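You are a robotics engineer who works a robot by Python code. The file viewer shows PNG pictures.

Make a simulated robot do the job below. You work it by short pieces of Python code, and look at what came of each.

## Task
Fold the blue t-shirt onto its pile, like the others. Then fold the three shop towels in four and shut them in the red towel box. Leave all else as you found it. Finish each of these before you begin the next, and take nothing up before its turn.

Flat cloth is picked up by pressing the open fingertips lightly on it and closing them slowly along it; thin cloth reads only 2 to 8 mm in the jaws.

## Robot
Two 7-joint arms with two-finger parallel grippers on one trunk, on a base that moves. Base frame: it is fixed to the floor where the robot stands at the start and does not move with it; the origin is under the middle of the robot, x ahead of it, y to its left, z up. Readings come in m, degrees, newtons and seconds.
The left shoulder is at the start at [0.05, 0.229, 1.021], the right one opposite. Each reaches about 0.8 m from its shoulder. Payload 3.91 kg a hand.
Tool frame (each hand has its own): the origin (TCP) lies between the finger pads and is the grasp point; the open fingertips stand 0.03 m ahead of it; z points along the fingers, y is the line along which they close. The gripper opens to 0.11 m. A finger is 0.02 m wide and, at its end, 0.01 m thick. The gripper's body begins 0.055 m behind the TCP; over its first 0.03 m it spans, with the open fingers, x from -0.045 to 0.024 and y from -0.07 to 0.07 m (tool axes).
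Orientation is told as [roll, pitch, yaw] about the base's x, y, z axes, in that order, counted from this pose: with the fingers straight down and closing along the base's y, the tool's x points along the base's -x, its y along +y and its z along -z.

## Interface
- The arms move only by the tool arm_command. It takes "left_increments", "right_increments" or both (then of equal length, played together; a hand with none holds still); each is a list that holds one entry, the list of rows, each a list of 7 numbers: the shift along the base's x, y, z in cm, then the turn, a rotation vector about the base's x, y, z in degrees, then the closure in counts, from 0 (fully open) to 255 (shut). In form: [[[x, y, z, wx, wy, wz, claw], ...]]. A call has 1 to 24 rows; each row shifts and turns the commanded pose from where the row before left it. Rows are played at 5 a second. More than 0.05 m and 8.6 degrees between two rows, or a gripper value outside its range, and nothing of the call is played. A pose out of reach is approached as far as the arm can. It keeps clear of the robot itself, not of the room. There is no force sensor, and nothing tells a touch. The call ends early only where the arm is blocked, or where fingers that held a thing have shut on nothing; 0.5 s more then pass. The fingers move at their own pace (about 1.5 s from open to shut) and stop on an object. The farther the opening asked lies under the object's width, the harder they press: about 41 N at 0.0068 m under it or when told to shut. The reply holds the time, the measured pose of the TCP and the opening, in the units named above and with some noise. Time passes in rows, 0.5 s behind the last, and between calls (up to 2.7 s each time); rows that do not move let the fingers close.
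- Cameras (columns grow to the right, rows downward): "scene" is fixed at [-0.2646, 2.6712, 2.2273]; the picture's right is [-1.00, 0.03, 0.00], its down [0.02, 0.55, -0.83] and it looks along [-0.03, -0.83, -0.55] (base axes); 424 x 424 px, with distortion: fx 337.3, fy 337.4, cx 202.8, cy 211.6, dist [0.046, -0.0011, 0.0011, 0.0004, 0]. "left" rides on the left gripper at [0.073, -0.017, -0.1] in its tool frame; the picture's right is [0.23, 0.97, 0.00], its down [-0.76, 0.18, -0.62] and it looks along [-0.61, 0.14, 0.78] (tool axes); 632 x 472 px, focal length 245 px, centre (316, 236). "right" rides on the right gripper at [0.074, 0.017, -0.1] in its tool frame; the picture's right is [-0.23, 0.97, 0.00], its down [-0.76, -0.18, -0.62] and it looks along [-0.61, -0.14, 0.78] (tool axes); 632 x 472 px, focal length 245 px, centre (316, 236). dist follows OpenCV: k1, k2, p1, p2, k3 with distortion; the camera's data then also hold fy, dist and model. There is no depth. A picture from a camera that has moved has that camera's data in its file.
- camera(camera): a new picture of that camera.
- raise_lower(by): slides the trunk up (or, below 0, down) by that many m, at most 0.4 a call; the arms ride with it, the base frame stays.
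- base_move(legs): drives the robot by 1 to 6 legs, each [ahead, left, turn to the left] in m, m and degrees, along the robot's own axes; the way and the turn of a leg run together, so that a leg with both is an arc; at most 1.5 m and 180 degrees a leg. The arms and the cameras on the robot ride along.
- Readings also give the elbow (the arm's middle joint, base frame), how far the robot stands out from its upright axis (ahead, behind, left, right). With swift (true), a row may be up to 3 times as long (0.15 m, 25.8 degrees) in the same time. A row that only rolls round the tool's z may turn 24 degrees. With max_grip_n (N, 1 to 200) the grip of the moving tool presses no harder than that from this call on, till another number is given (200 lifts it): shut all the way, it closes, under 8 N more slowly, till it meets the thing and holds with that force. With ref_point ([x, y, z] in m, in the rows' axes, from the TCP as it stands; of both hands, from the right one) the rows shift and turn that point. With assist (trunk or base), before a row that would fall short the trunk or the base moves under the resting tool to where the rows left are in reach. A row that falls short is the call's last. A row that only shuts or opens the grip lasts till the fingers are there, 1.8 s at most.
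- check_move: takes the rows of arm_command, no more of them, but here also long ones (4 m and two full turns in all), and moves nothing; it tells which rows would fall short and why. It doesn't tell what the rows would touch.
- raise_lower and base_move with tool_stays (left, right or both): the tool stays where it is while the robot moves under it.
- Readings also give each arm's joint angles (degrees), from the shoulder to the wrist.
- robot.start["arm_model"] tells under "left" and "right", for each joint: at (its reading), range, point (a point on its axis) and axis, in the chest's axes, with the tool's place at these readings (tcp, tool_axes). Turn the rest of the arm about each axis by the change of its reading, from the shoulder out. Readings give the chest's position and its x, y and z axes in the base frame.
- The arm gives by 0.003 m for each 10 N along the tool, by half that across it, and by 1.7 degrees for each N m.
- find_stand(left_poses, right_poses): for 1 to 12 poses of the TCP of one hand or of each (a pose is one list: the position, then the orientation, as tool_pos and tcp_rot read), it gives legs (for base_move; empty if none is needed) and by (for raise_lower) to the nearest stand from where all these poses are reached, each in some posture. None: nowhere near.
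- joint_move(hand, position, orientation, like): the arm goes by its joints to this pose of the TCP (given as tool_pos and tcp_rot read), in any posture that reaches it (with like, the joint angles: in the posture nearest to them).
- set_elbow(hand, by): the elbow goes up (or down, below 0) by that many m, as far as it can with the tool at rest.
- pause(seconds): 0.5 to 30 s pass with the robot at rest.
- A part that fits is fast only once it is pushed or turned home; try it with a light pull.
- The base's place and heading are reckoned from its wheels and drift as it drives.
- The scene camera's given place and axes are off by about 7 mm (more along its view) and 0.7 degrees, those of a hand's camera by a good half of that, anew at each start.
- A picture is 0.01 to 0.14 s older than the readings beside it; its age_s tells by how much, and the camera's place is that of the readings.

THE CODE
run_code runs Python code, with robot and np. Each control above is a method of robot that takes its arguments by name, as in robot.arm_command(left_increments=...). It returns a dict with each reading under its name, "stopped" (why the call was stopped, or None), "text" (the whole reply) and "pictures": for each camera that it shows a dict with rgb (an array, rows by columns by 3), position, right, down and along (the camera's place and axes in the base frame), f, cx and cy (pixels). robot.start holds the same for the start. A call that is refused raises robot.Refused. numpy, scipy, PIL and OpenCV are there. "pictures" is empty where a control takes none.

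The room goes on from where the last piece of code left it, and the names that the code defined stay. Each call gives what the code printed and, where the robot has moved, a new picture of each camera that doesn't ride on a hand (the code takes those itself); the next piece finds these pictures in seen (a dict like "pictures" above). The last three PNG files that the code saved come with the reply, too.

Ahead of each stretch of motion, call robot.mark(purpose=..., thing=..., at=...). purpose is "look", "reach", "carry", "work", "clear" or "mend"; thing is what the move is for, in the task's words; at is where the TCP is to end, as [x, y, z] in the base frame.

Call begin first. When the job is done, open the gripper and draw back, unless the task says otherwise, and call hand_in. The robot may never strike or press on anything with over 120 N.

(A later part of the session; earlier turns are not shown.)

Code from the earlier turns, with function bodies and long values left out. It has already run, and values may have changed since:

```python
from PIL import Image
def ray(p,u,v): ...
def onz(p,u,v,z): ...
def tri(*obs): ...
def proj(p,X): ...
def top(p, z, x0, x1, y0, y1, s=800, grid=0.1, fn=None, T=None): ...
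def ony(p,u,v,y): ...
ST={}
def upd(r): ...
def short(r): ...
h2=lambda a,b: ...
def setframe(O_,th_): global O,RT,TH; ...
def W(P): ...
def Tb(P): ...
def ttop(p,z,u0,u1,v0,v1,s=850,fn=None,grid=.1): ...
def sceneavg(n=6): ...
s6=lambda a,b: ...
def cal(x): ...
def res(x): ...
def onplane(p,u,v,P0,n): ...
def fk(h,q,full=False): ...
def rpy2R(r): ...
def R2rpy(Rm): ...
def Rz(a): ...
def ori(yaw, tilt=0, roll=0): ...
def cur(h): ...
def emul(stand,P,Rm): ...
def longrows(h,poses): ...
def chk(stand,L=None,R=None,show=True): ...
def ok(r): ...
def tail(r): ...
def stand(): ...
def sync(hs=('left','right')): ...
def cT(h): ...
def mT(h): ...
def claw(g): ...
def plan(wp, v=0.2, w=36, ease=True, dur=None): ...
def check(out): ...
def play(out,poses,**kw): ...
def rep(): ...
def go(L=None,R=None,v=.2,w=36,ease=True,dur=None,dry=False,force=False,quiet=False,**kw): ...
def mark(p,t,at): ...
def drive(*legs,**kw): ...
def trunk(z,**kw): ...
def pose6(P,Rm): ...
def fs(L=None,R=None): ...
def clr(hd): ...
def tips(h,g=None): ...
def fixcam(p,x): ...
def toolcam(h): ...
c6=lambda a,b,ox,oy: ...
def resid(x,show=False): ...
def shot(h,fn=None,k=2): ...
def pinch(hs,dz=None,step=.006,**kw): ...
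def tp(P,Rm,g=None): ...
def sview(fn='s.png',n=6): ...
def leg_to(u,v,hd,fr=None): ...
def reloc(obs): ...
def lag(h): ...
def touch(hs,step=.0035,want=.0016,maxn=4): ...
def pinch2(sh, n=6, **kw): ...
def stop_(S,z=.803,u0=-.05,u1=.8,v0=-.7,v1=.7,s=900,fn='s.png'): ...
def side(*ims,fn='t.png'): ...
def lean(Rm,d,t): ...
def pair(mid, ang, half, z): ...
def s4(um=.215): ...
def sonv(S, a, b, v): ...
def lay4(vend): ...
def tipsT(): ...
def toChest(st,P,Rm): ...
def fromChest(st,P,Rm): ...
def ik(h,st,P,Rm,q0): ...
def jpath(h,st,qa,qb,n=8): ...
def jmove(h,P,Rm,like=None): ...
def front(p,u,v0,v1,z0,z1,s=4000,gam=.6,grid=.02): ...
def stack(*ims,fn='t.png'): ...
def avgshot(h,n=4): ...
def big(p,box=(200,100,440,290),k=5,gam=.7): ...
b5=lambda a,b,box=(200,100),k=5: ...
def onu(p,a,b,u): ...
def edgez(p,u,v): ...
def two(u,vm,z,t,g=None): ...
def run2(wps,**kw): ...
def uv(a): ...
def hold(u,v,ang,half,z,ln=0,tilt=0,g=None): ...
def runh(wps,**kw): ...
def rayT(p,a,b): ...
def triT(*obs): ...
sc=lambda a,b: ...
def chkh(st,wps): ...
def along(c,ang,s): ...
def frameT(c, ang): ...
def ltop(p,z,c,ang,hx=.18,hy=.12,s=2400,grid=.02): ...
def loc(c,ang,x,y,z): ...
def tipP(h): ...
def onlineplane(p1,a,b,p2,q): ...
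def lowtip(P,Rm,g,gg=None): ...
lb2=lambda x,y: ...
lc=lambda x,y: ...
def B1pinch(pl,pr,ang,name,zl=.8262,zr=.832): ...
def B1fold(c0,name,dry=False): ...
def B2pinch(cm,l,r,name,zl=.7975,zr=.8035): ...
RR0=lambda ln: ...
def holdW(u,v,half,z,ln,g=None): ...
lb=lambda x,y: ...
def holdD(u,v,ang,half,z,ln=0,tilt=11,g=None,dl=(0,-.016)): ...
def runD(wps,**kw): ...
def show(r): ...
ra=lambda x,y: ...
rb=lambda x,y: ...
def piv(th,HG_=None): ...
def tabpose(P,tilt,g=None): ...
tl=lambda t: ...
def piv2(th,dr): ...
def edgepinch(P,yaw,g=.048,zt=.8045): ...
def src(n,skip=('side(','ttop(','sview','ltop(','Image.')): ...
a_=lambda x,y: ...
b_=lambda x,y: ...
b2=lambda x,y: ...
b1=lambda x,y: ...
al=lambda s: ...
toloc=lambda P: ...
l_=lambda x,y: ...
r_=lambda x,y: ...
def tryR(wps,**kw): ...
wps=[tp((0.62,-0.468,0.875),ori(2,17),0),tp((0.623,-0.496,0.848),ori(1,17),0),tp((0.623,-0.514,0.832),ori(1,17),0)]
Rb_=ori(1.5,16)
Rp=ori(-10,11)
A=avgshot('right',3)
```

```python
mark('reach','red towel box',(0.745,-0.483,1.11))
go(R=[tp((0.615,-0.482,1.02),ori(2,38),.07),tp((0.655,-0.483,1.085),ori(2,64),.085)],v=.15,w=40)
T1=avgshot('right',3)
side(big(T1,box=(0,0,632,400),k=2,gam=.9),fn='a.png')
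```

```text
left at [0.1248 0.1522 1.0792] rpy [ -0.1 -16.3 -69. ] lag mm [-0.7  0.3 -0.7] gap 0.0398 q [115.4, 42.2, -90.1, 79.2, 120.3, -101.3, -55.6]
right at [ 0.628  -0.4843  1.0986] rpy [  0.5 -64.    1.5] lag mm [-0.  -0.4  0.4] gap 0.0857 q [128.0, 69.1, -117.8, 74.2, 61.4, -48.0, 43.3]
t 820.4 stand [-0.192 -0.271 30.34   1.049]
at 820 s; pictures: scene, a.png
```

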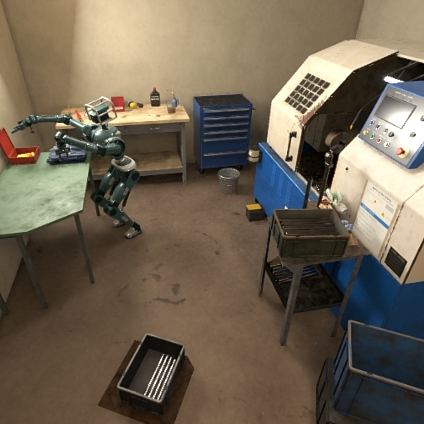

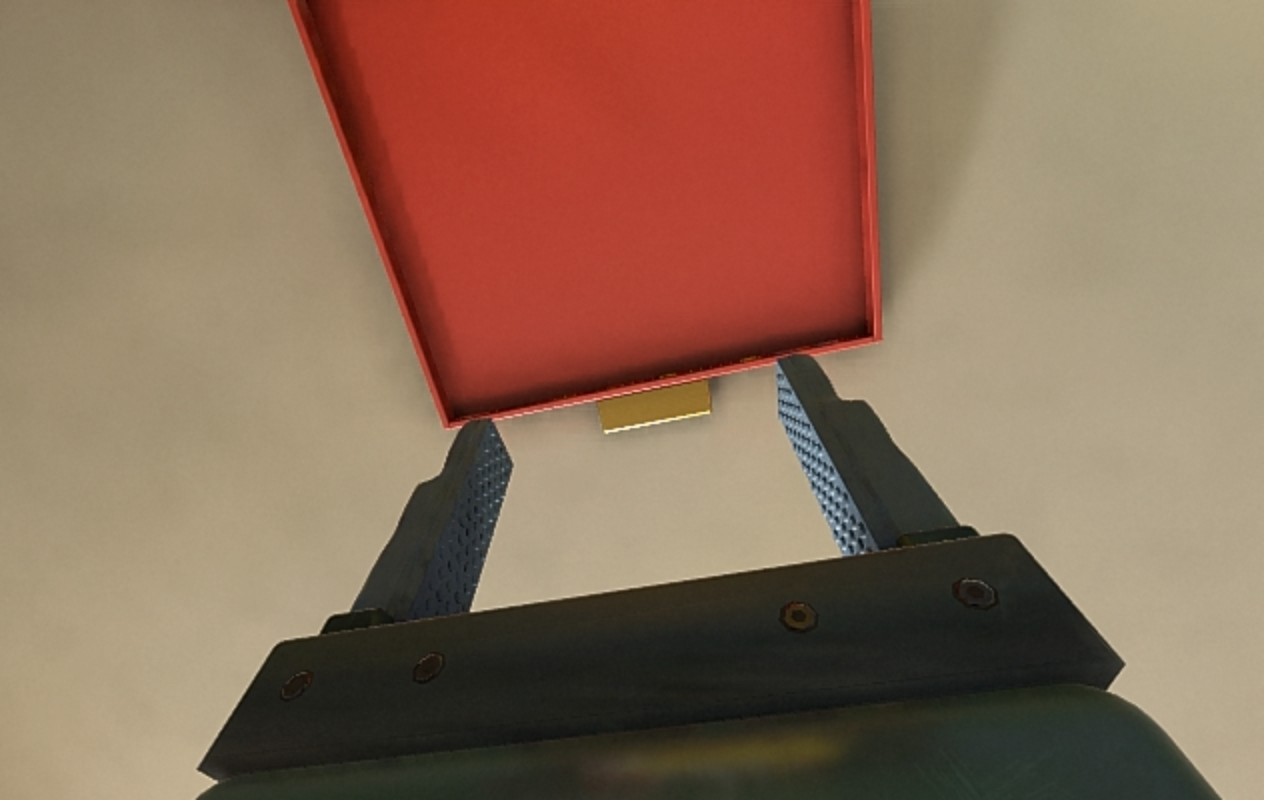

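```python
o,d1=rayT(T1,*h2(445,428));_,d2=rayT(T1,*h2(882,340));_,d3=rayT(T1,*h2(604,434));_,d4=rayT(T1,*h2(712,414))
for u in (.745,.755,.765,.775):
    P=[o+d*(u-o[0])/d[0] for d in (d1,d2,d3,d4)];print(u,[x.round(3) for x in P],np.linalg.norm(P[0]-P[1]).round(4),np.linalg.norm(P[2]-P[3]).round(4))
go(R=[tp((0.712,-0.484,1.108),ori(2,74),.082)],v=.09,w=30)
T2=avgshot('right',3)
side(big(T1,box=(200,140,460,260),k=5,gam=.9),fn='b.png')
side(big(T2,box=(160,110,520,290),k=4,gam=.9),fn='a.png')
```

```text
0.745 [array([ 0.745, -0.585,  1.081]), array([ 0.745, -0.371,  1.083]), array([ 0.745, -0.507,  1.1  ]), array([ 0.745, -0.453,  1.101])] 0.2142 0.0538
0.755 [array([ 0.755, -0.59 ,  1.081]), array([ 0.755, -0.367,  1.083]), array([ 0.755, -0.508,  1.101]), array([ 0.755, -0.452,  1.102])] 0.2231 0.056
0.765 [array([ 0.765, -0.595,  1.082]), array([ 0.765, -0.363,  1.084]), array([ 0.765, -0.51 ,  1.102]), array([ 0.765, -0.452,  1.103])] 0.232 0.0583
0.775 [array([ 0.775, -0.6  ,  1.082]), array([ 0.775, -0.359,  1.084]), array([ 0.775, -0.511,  1.103]), array([ 0.775, -0.451,  1.104])] 0.2409 0.0605
left at [0.1247 0.1521 1.0791] rpy [ -0.1 -16.3 -69. ] lag mm [-0.8  0.2 -0.8] gap 0.0398 q [115.3, 42.3, -90.1, 79.4, 120.3, -101.1, -55.6]
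right at [ 0.6831 -0.485   1.1157] rpy [  0.7 -73.9   1.2] lag mm [-0.1  0.  -0.6] gap 0.083 q [121.7, 61.8, -118.9, 59.7, 57.7, -32.6, 47.0]
t 821.8 stand [-0.192 -0.271 30.34   1.051]
at 822 s; pictures: scene, b.png, a.png
```

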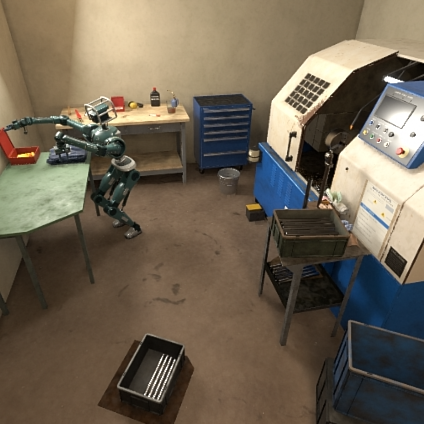

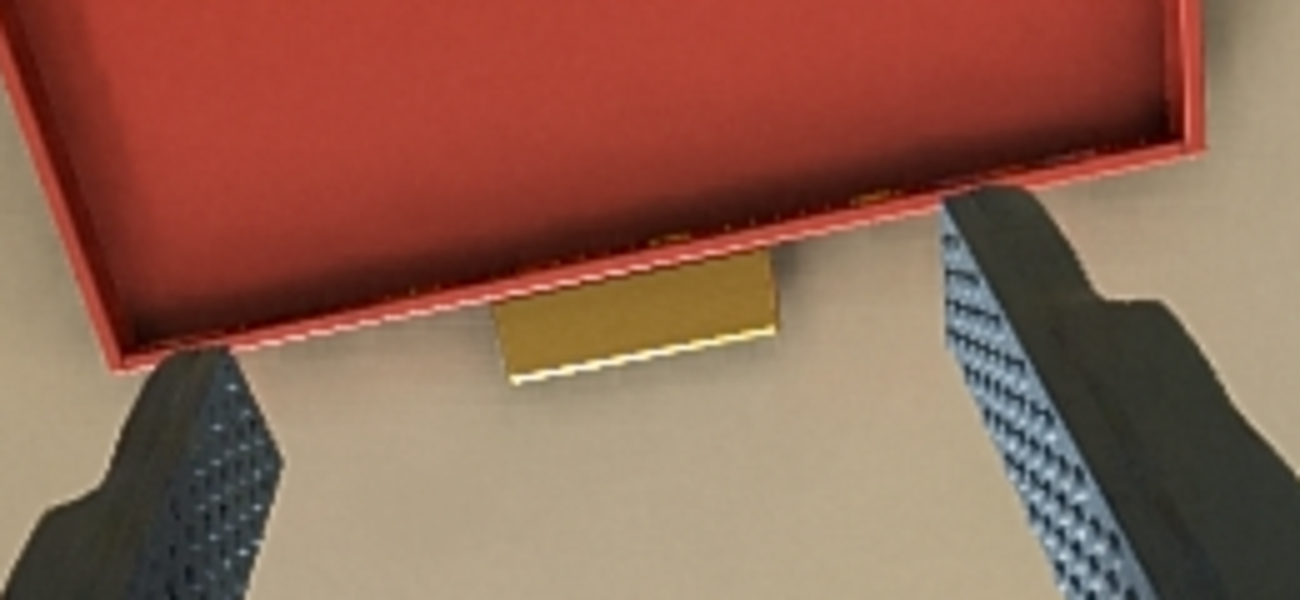

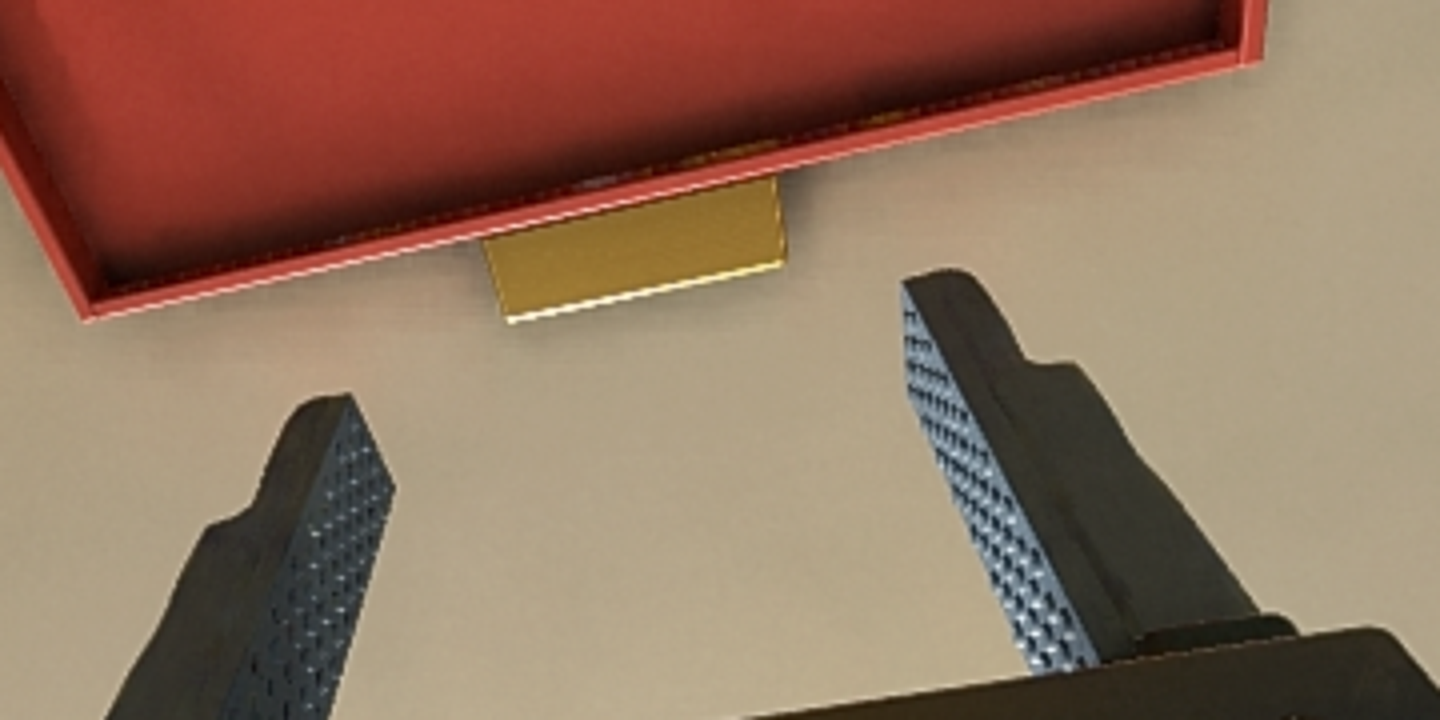

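```python
t1=lambda x,y:(200+x/5-.4,140+y/5-.4);t2=lambda x,y:(160+x/4-.375,110+y/4-.375)
for nm,a,b in [('lidR',(112,374),(85,323)),('lidL',(1207,152),(1264,62)),('tabR',(512,385),(508,324)),('tabL',(779,331),(787,264))]:
    print(nm,triT((T1,*t1(*a)),(T2,*t2(*b))))
o,d3=rayT(T2,*t2(508,324));_,d4=rayT(T2,*t2(787,264));_,d5=rayT(T2,*t2(484,240))
for u in (.76,.765,.77,.775):
    P=[o+d*(u-o[0])/d[0] for d in (d3,d4,d5)];print(u,[x.round(4) for x in P],np.linalg.norm(P[0]-P[1]).round(4))
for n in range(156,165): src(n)
```

```text
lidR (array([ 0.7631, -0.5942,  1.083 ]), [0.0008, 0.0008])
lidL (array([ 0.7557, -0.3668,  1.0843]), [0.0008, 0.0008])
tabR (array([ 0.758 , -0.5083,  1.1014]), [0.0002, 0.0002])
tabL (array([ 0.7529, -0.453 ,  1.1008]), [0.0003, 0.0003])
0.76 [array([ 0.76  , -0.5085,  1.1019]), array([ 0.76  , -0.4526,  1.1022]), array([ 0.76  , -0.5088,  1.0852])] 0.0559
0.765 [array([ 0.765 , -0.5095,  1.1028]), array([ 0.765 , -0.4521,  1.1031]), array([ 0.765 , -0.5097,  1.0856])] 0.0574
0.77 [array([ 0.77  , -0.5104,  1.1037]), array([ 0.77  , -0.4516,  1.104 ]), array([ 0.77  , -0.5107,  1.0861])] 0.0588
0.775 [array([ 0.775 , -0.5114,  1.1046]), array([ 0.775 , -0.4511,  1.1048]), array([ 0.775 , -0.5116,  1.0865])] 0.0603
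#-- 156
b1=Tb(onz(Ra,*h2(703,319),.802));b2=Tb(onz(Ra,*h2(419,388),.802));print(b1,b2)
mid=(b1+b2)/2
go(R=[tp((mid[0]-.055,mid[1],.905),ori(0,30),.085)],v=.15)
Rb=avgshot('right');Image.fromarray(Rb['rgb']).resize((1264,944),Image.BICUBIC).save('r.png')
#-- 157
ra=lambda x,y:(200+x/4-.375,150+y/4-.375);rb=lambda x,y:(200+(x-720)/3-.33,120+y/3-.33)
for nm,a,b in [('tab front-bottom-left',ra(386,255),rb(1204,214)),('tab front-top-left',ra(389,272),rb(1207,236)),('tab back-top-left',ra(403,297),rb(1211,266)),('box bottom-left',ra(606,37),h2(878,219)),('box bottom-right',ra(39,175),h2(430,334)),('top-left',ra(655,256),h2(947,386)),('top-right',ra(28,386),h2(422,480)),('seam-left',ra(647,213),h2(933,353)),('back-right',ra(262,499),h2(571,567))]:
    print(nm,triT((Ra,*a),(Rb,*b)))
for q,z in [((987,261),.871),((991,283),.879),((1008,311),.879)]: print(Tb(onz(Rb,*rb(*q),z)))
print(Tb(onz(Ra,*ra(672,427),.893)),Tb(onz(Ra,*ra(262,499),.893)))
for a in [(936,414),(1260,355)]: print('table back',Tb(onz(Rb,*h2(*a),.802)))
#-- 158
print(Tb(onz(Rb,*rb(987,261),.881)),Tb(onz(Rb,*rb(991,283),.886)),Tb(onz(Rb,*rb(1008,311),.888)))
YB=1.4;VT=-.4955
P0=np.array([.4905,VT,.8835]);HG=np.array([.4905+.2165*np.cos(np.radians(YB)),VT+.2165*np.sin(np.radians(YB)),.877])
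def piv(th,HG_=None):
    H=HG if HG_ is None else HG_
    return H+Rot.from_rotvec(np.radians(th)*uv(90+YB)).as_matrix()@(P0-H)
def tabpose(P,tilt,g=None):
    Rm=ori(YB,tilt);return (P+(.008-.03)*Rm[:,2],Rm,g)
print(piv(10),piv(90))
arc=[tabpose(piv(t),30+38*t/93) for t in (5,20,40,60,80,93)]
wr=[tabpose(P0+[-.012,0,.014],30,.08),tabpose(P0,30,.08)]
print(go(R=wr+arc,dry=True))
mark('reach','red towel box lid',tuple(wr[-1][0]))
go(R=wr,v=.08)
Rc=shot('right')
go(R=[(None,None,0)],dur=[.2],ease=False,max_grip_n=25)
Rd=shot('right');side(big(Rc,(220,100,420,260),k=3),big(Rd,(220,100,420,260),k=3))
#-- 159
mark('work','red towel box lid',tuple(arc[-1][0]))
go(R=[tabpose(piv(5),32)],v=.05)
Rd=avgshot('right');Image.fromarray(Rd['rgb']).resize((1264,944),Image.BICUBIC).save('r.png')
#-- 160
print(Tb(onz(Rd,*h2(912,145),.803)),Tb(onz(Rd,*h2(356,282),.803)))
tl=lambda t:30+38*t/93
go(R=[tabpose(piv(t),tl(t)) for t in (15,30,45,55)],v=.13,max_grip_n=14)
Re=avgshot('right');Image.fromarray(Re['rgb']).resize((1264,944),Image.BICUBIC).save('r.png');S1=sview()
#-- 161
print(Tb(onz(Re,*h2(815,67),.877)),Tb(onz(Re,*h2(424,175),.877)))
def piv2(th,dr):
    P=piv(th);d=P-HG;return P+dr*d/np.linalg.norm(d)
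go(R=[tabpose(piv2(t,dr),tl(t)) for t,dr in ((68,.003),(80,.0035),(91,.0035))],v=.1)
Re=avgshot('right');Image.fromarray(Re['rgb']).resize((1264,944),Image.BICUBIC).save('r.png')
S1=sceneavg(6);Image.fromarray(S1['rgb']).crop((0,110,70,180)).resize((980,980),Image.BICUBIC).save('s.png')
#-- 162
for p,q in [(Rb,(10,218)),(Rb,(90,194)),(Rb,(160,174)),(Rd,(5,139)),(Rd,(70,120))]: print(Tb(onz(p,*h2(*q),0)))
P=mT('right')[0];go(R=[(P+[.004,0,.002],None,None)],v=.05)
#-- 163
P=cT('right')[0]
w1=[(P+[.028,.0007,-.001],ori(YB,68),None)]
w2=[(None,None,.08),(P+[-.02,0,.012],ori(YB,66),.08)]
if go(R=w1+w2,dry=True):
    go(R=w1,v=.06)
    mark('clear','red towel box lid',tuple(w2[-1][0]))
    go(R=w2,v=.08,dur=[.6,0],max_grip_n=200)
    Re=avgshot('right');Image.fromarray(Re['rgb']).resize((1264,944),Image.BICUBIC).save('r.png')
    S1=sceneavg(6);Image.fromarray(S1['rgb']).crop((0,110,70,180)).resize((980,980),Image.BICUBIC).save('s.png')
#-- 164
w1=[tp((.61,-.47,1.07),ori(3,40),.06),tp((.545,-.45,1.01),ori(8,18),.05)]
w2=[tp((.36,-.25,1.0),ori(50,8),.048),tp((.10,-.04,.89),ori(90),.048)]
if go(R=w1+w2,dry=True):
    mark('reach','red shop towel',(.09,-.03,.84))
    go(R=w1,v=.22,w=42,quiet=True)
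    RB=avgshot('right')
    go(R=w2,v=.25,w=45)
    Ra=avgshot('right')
at 822 s; pictures: none, as the robot has not moved
```

```python
YB=1.3
H3=np.array([.7225,-.4825,.879]);r3=.2255
def piv3(th):  # th: angle of the tab's grip point above the horizontal
    t=np.radians(th);return H3-r3*np.cos(t)*uv(YB)+[0,0,r3*np.sin(t)]
def tab3(th,g=None,dep=.004):
    Rm=ori(YB,30+50*np.clip((th-1)/100.5,0,1));return tp(piv3(th)+dep*Rm[:,2],Rm,g)
arc=[tab3(t,0) for t in (101.6,92,80,65,50,35,20,8,1.5)]
print(piv3(101.6),piv3(1.2),go(R=arc,dry=True))
go(R=[tp((0.763,-0.4812,1.101),ori(YB,80),.078)],v=.06,w=30)
T3=avgshot('right',3)
side(big(T3,box=(200,120,460,260),k=6,gam=.9),fn='a.png')
```

```text
[ 0.7678 -0.4815  1.0999] [ 0.4971 -0.4876  0.8837] True
left at [0.1247 0.1521 1.0792] rpy [ -0.1 -16.3 -69. ] lag mm [-0.8  0.2 -0.7] gap 0.0398 q [115.3, 42.3, -90.1, 79.4, 120.3, -101.1, -55.6]
right at [ 0.7334 -0.4831  1.1064] rpy [  2.1 -80.   -0.5] lag mm [-0.  -1.2  0.2] gap 0.0799 q [110.7, 52.0, -116.7, 39.0, 61.4, -19.0, 45.4]
t 823.5 stand [-0.192 -0.271 30.34   1.051]
at 823 s; pictures: scene, a.png
```

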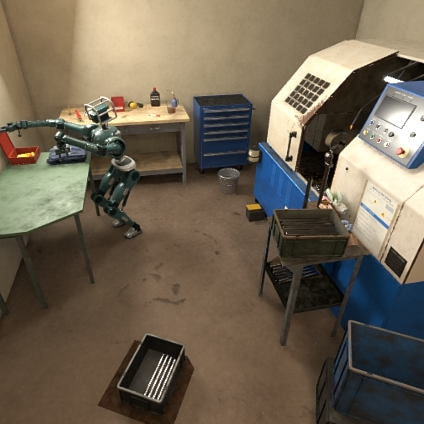

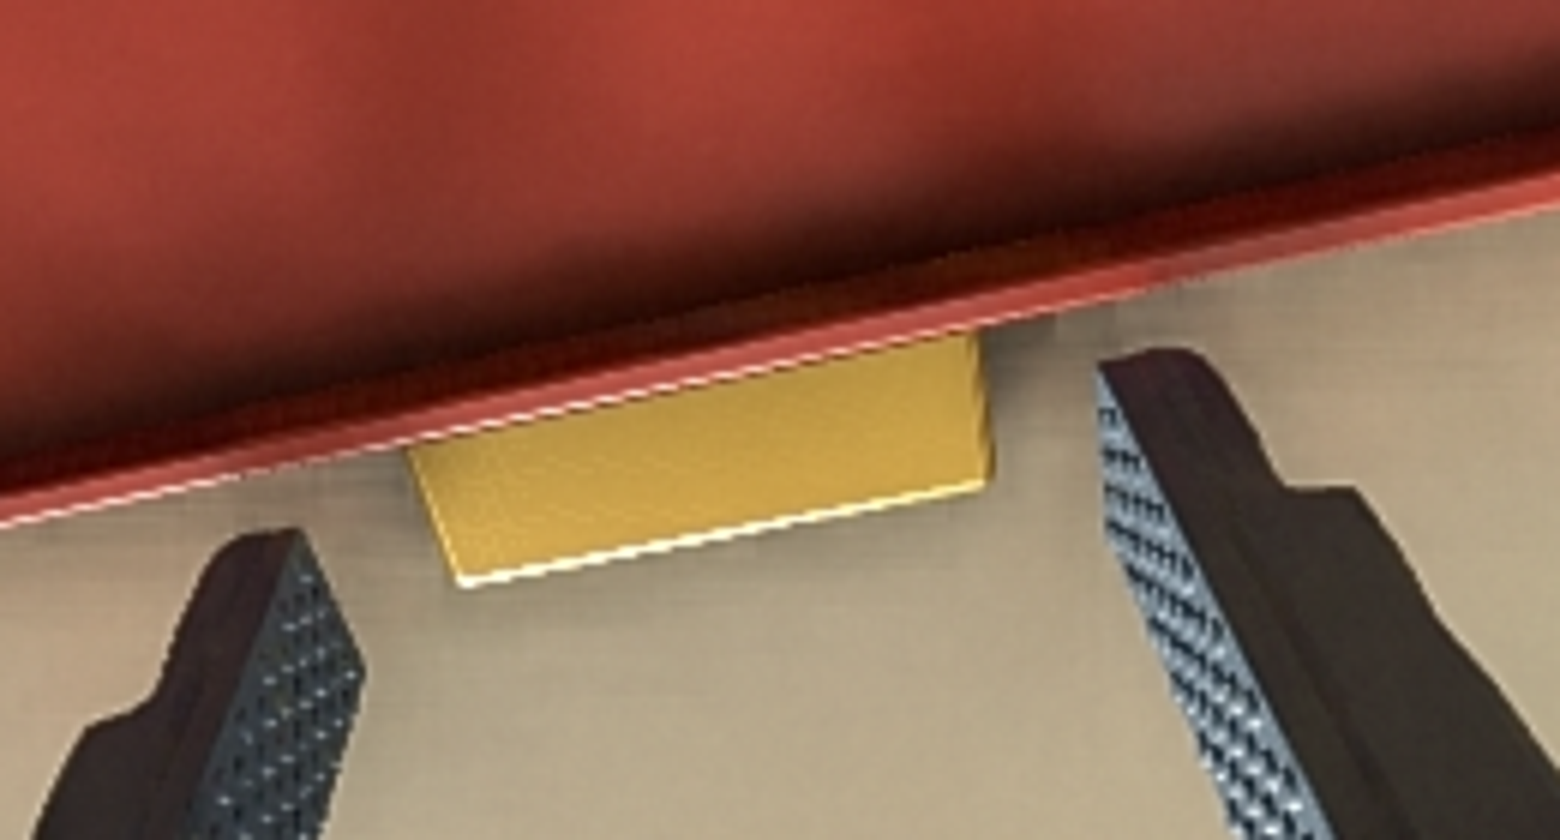

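```python
t3=lambda x,y:(200+x/6-.42,120+y/6-.42)
print('tabR',triT((T1,*t1(512,385)),(T3,*t3(460,590))),triT((T2,*t2(508,324)),(T3,*t3(460,590))))
print('tabL',triT((T1,*t1(779,331)),(T3,*t3(990,487))),triT((T2,*t2(787,264)),(T3,*t3(990,487))))
o,d3=rayT(T3,*t3(460,590));_,d4=rayT(T3,*t3(990,487));_,f1=rayT(T3,*t3(300,528));_,f2=rayT(T3,*t3(1098,364));_,f3=rayT(T3,*t3(367,672));_,f4=rayT(T3,*t3(1105,522));_,l1=rayT(T3,*t3(700,388))
for u in (.757,.761,.765,.77,.775):
    P=[o+d*(u-o[0])/d[0] for d in (d3,d4,f1,f2,f3,f4,l1)];print(u,'tab',P[0].round(4),P[1].round(4),np.linalg.norm(P[0]-P[1]).round(4),'tips',P[2][2].round(4),np.linalg.norm(P[2]-P[3]).round(4),P[4][2].round(4),np.linalg.norm(P[4]-P[5]).round(4),'lip',P[6][2].round(4))
```

```text
tabR (array([ 0.7633, -0.5089,  1.1021]), [0.0004, 0.0004]) (array([ 0.7651, -0.5093,  1.1029]), [0.0002, 0.0002])
tabL (array([ 0.7591, -0.4528,  1.1015]), [0.0006, 0.0006]) (array([ 0.7612, -0.4528,  1.1024]), [0.0004, 0.0004])
0.757 tab [ 0.757  -0.5068  1.0998] [ 0.757  -0.4537  1.1007] 0.0531 tips 1.0899 0.0777 1.1065 0.0757 lip 1.085
0.761 tab [ 0.761  -0.5079  1.1014] [ 0.761  -0.4532  1.1023] 0.0547 tips 1.0912 0.08 1.1083 0.0779 lip 1.0861
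0.765 tab [ 0.765  -0.509   1.1029] [ 0.765  -0.4528  1.1039] 0.0563 tips 1.0925 0.0824 1.1101 0.0802 lip 1.0873
0.77 tab [ 0.77   -0.5105  1.1049] [ 0.77   -0.4522  1.106 ] 0.0582 tips 1.0941 0.0852 1.1123 0.083 lip 1.0887
0.775 tab [ 0.775  -0.5119  1.1069] [ 0.775  -0.4517  1.108 ] 0.0602 tips 1.0958 0.0881 1.1146 0.0858 lip 1.0902
at 823 s; pictures: none, as the robot has not moved
```

```python
go(R=[tp((0.7712,-0.4805,1.0995),ori(YB,80),.076)],v=.03)
go(R=[(None,None,0)],dur=[.2],ease=False,max_grip_n=20)
T4=avgshot('right',2)
if ST['right_finger_gap']>.045:
    mark('work','red towel box',tuple(tab3(1.5)[0]))
    go(R=[tab3(96,0),tab3(89,0)],v=.06)
T5=avgshot('right',2)
side(big(T4,box=(220,120,420,260),k=4,gam=.9),big(T5,box=(220,120,420,260),k=4,gam=.9),fn='a.png')
S1=sceneavg(6);Image.fromarray(S1['rgb']).crop((0,110,70,180)).resize((980,980),Image.BICUBIC).save('s.png')
```

```text
left at [0.1248 0.1523 1.079 ] rpy [ -0.1 -16.3 -69. ] lag mm [-0.6  0.3 -0.9] gap 0.0398 q [115.3, 42.3, -90.1, 79.4, 120.3, -101.1, -55.6]
right at [ 0.7418 -0.4811  1.1042] rpy [  2.1 -80.1  -0.5] lag mm [ 0.1  0.1 -0.5] gap 0.0758 q [108.6, 49.2, -115.8, 33.3, 68.8, -17.4, 38.3]
t 824.2 stand [-0.192 -0.271 30.34   1.051]
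left at [0.1248 0.1521 1.0792] rpy [ -0.1 -16.3 -69. ] lag mm [-0.7  0.2 -0.7] gap 0.0398 q [115.3, 42.3, -90.1, 79.4, 120.3, -101.1, -55.6]
right at [ 0.7415 -0.4815  1.1042] rpy [  1.5 -80.1  -0.3] lag mm [-0.2 -0.4 -0.5] gap 0.0598 q [108.7, 49.2, -116.0, 33.4, 67.5, -17.6, 39.7]
t 825.5 stand [-0.192 -0.271 30.34   1.051]
left at [0.1254 0.1522 1.0787] rpy [ -0.2 -16.3 -69. ] lag mm [-0.1  0.2 -1.2] gap 0.0398 q [115.4, 42.2, -90.1, 79.3, 120.3, -101.2, -55.6]
right at [ 0.6943 -0.4837  1.1095] rpy [  0.7 -73.4   0.9] lag mm [ 0.7 -0.5 -2.2] gap 0.0598 q [120.6, 59.3, -120.4, 55.4, 61.0, -30.7, 45.7]
t 827.1 stand [-0.192 -0.271 30.34   1.05 ]
at 827 s; pictures: scene, a.png, s.png
```

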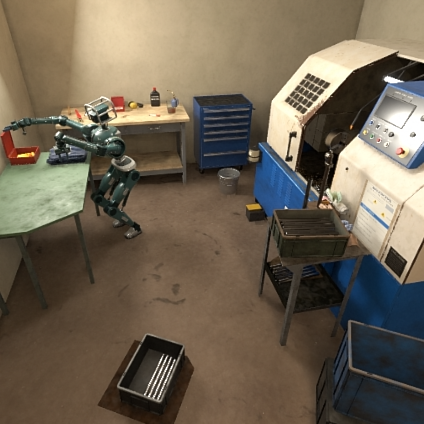

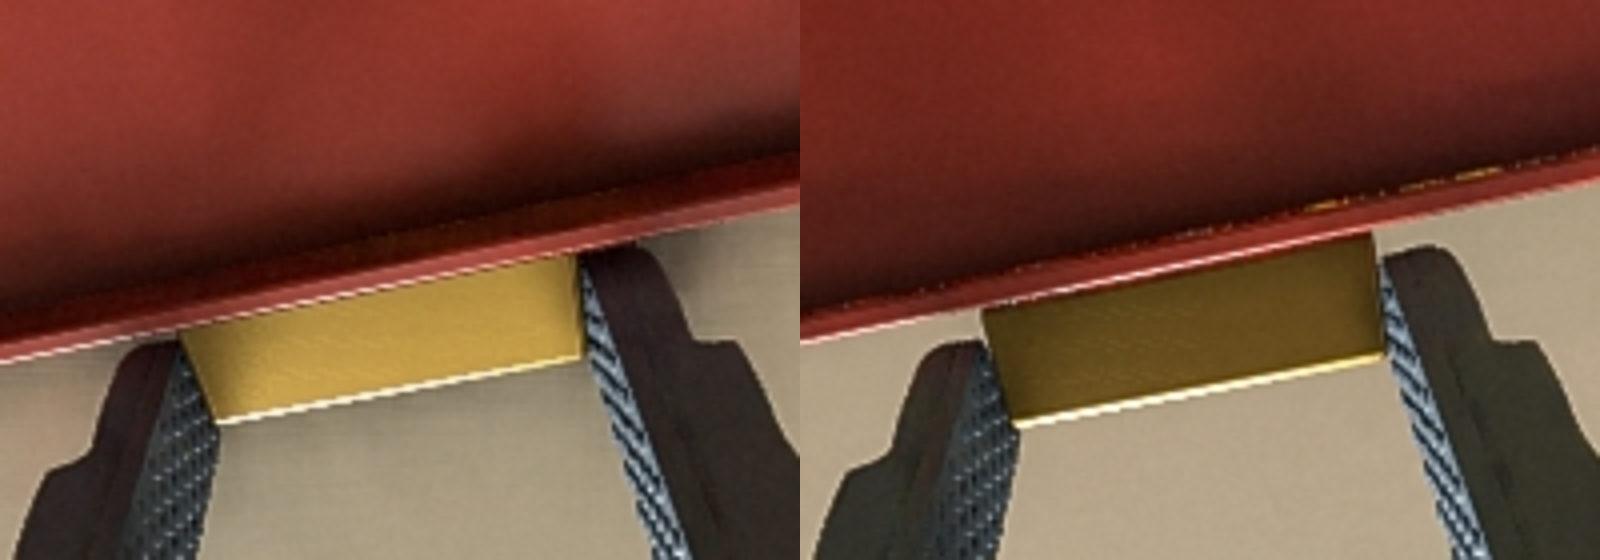

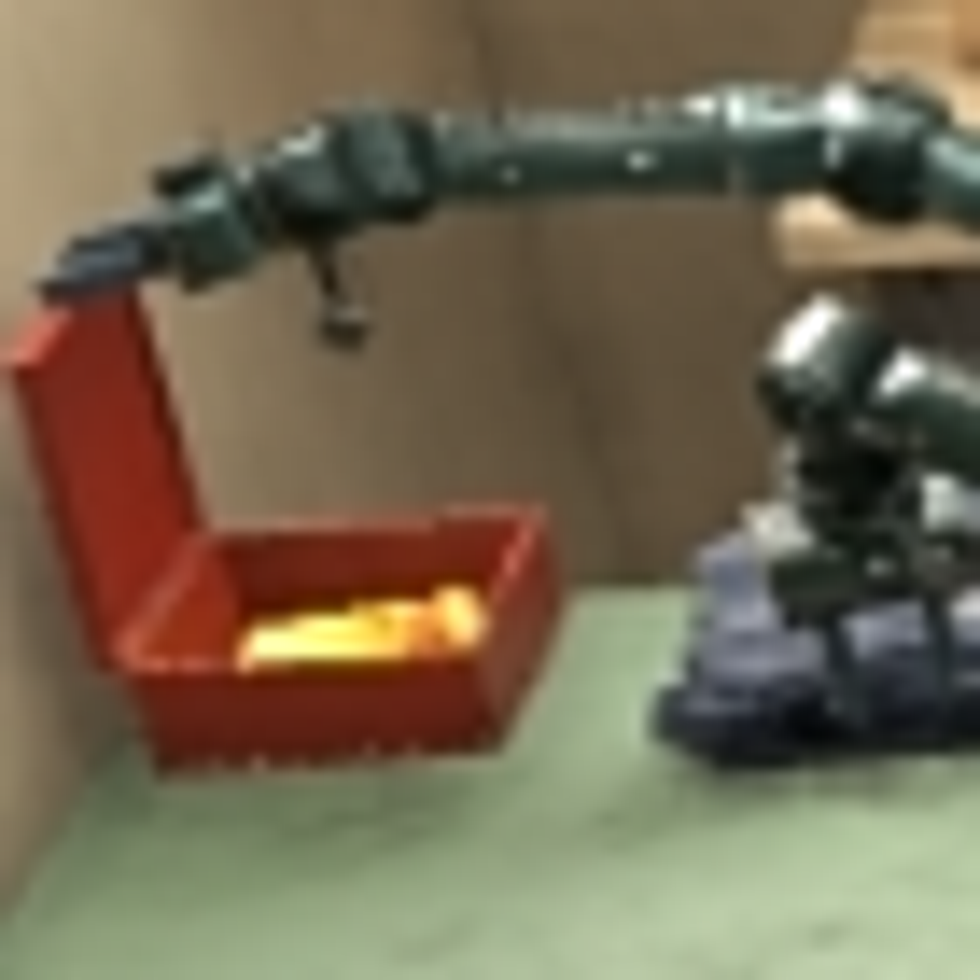

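```python
r3=.2225
go(R=[tab3(80,0),tab3(65,0),tab3(50,0),tab3(40,0)],v=.11,max_grip_n=16)
T6=avgshot('right',2)
side(big(T6,box=(0,0,632,330),k=2,gam=.9),fn='b.png')
side(big(T6,box=(220,120,420,260),k=5,gam=.9),fn='a.png')
```

```text
left at [0.1248 0.1518 1.0789] rpy [ -0.1 -16.3 -69. ] lag mm [-0.7 -0.2 -1. ] gap 0.0398 q [115.3, 42.2, -90.1, 79.3, 120.3, -101.2, -55.6]
right at [ 0.5315 -0.4888  1.0402] rpy [  0.4 -49.6   1.2] lag mm [-0.8 -2.   1.3] gap 0.0598 q [132.2, 81.8, -116.5, 95.9, 63.6, -67.6, 45.1]
t 829.4 stand [-0.193 -0.272 30.34   1.05 ]
at 829 s; pictures: scene, b.png, a.png
```

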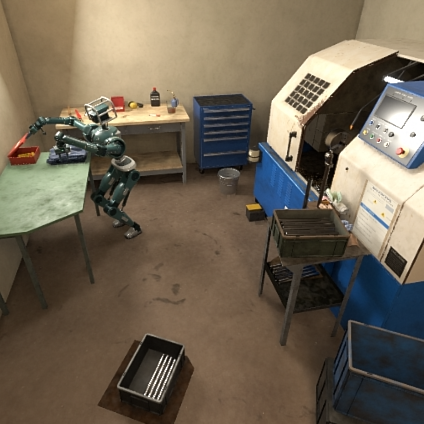

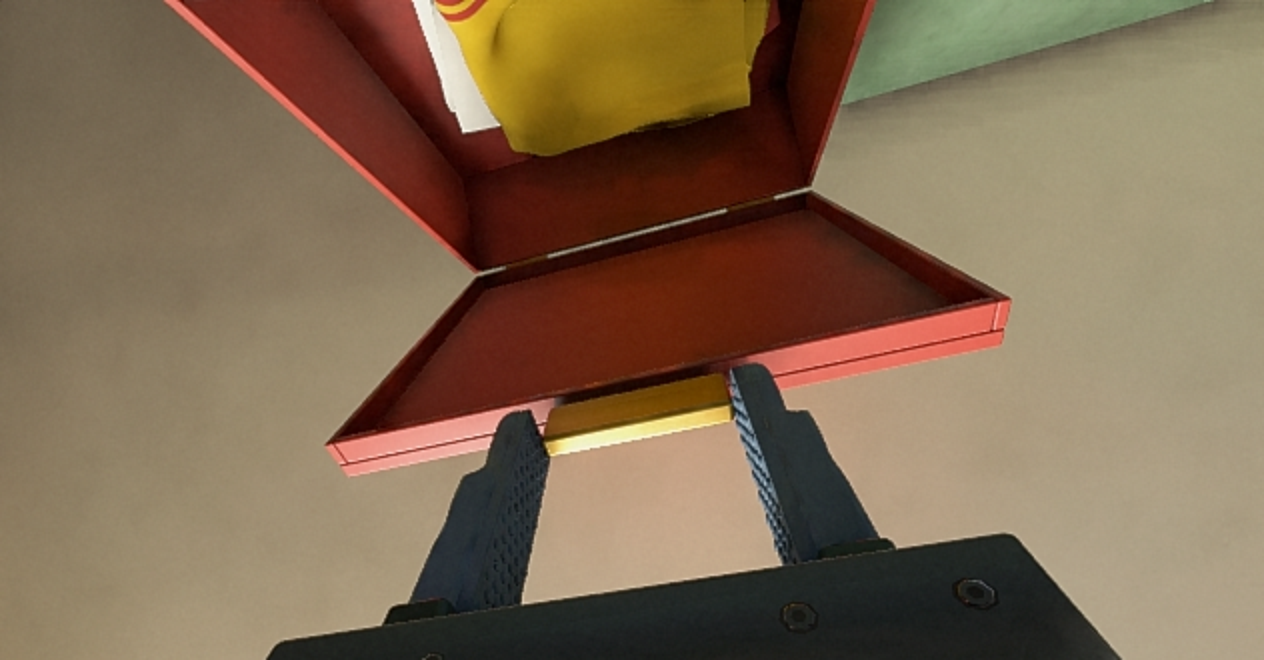

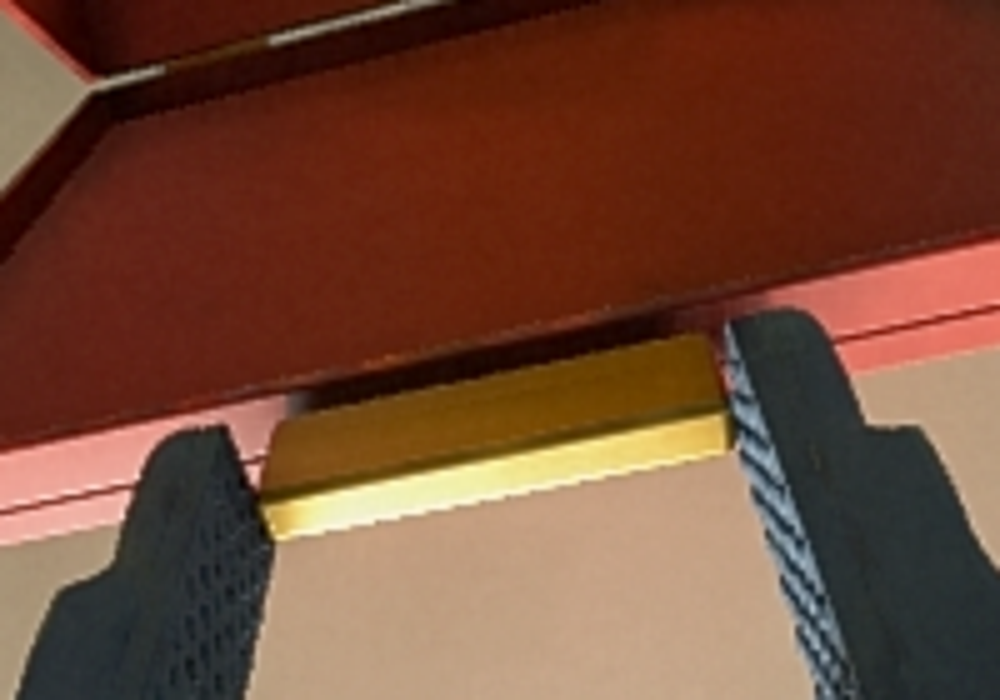

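```python
a=Tb(onz(T6,*h2(478,272),.879));b=Tb(onz(T6,*h2(810,188),.879));print(a,b,np.linalg.norm(a-b))
o,d1=rayT(T6,*h2(326,443));_,d2=rayT(T6,*h2(1011,298))
for s in (.13,.135,.14,.145,.15):
    R_=mT('right')[1];P=[o+d*s/(d@R_[:,2]) for d in (d1,d2)];m=(P[0]+P[1])/2;print(s,m.round(4),np.linalg.norm(P[0]-P[1]).round(4),np.linalg.norm((m-H3)[[0,2]]).round(4))
p,R_=mT('right');t=p+.03*R_[:,2];print('tips',t,np.linalg.norm((t-H3)[[0,2]]),'far corner',(t-.008*R_[:,0]).round(4))
```

```text
[ 0.7185 -0.5888  0.879 ] [ 0.7129 -0.3703  0.879 ] 0.21864429163565263
0.13 [ 0.5481 -0.4853  1.011 ] 0.2046 0.2187
0.135 [ 0.5536 -0.4857  1.0097] 0.2124 0.2135
0.14 [ 0.5591 -0.4861  1.0084] 0.2203 0.2084
0.145 [ 0.5646 -0.4865  1.0071] 0.2282 0.2033
0.15 [ 0.5701 -0.4869  1.0058] 0.2361 0.1983
tips [ 0.5544 -0.4881  1.0208] 0.21991946666975432 far corner [ 0.5595 -0.488   1.0268]
at 829 s; pictures: none, as the robot has not moved
```

```python
H4=np.array([.727,-.4825,.874])
def tab4(th,r,tilt,g=0):
    t=np.radians(th);c=H4-r*np.cos(t)*uv(YB)+[0,0,r*np.sin(t)];Rm=ori(YB,tilt)
    return tp(c+.0015*Rm[:,2]+.006*Rm[:,0],Rm,g)
print(tab4(41.8,.227,49.4)[0],cT('right')[0])
go(R=[tab4(30,.2275,47),tab4(18,.228,44),tab4(7,.2285,41),tab4(2.7,.2287,40)],v=[.1,.1,.09,.04],max_grip_n=18)
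T7=avgshot('right',2)
side(big(T7,box=(0,0,632,330),k=2,gam=.9),fn='b.png')
side(big(T7,box=(220,120,420,260),k=5,gam=.9),fn='a.png')
```

```text
[ 0.5323 -0.4869  1.0393] [ 0.5324 -0.4868  1.0389]
left at [0.1251 0.1518 1.0788] rpy [ -0.1 -16.3 -69. ] lag mm [-0.3 -0.1 -1.1] gap 0.0398 q [115.3, 42.2, -90.1, 79.3, 120.3, -101.2, -55.6]
right at [ 0.4762 -0.4898  0.9034] rpy [  0.4 -40.2   1.3] lag mm [ 0.5 -1.6  0.7] gap 0.0598 q [120.2, 90.7, -120.2, 108.2, 58.4, -63.5, 54.0]
t 831.8 stand [-0.192 -0.272 30.34   1.05 ]
at 832 s; pictures: scene, b.png, a.png
```

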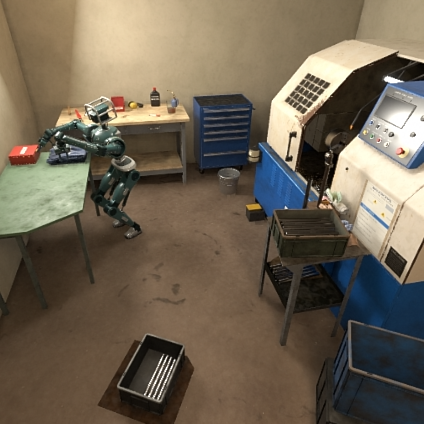

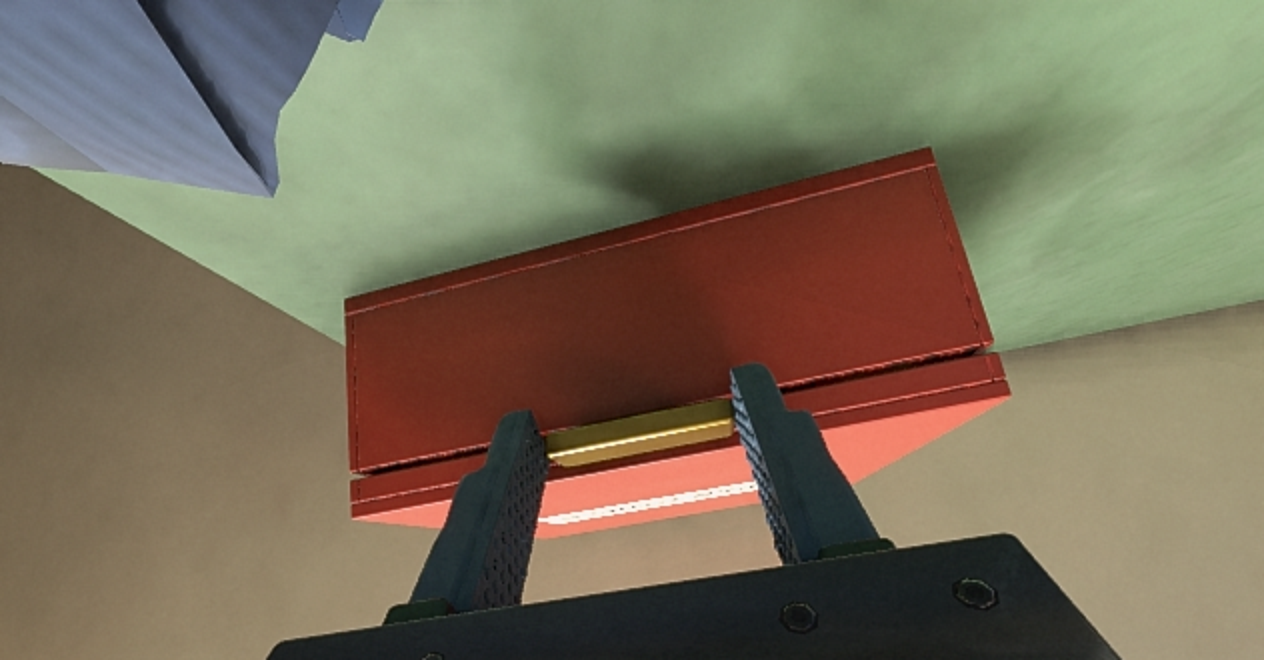

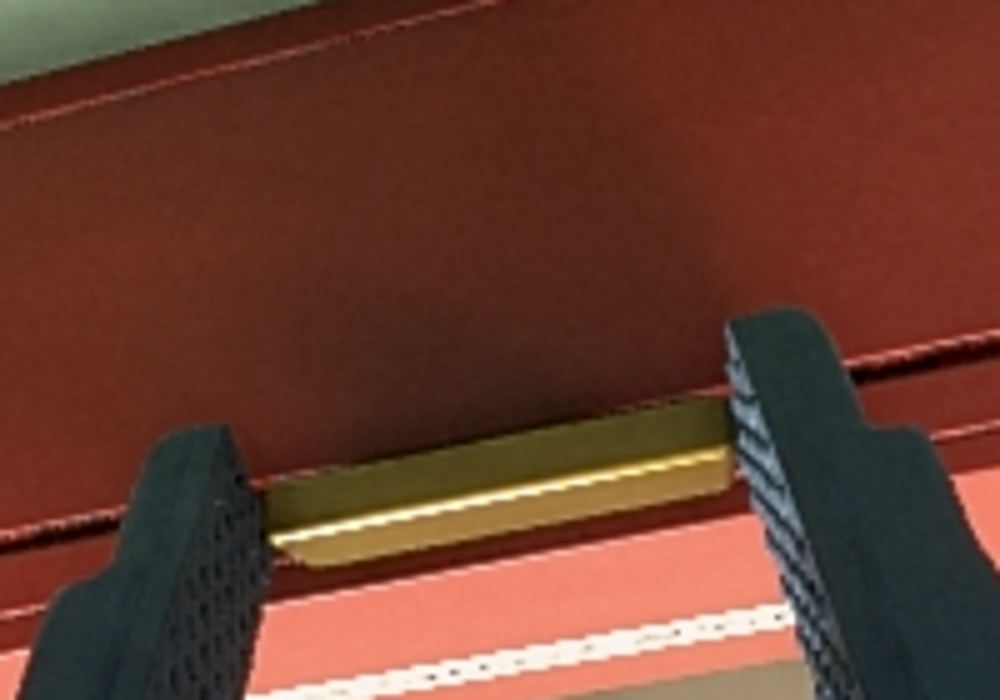

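```python
p,Rm=cT('right')
go(R=[(p+[0,-.001,-.0035],None,None)],v=.02)
T8=avgshot('right',2)
mark('clear','red towel box',(0.43,-0.488,0.94))
go(R=[(None,None,.085),(p+[-.035,0,.022],ori(YB,36),.09)],v=.08,dur=[.6,0],max_grip_n=200)
T9=avgshot('right',3)
side(big(T8,box=(150,50,530,290),k=4,gam=.8),fn='b.png')
side(big(T9,box=(150,50,530,290),k=4,gam=.8),fn='a.png')
```

```text
left at [0.1251 0.1521 1.0792] rpy [ -0.1 -16.3 -69. ] lag mm [-0.4  0.1 -0.7] gap 0.0398 q [115.3, 42.2, -90.1, 79.3, 120.3, -101.2, -55.6]
right at [ 0.4759 -0.4899  0.9008] rpy [  0.4 -40.2   1.3] lag mm [ 0.1 -0.7  1.6] gap 0.0598 q [119.9, 90.7, -120.4, 108.1, 58.2, -63.0, 54.2]
t 832.4 stand [-0.193 -0.271 30.34   1.05 ]
left at [0.1252 0.1522 1.079 ] rpy [ -0.1 -16.3 -69. ] lag mm [-0.2  0.3 -0.9] gap 0.0398 q [115.3, 42.2, -90.1, 79.3, 120.3, -101.2, -55.6]
right at [ 0.4409 -0.4892  0.924 ] rpy [  0.2 -35.8   1.2] lag mm [ 0.1 -1.  -0.7] gap 0.0911 q [122.2, 93.7, -115.5, 113.6, 63.4, -73.6, 51.9]
t 834.8 stand [-0.192 -0.271 30.34   1.05 ]
at 835 s; pictures: scene, b.png, a.png
```

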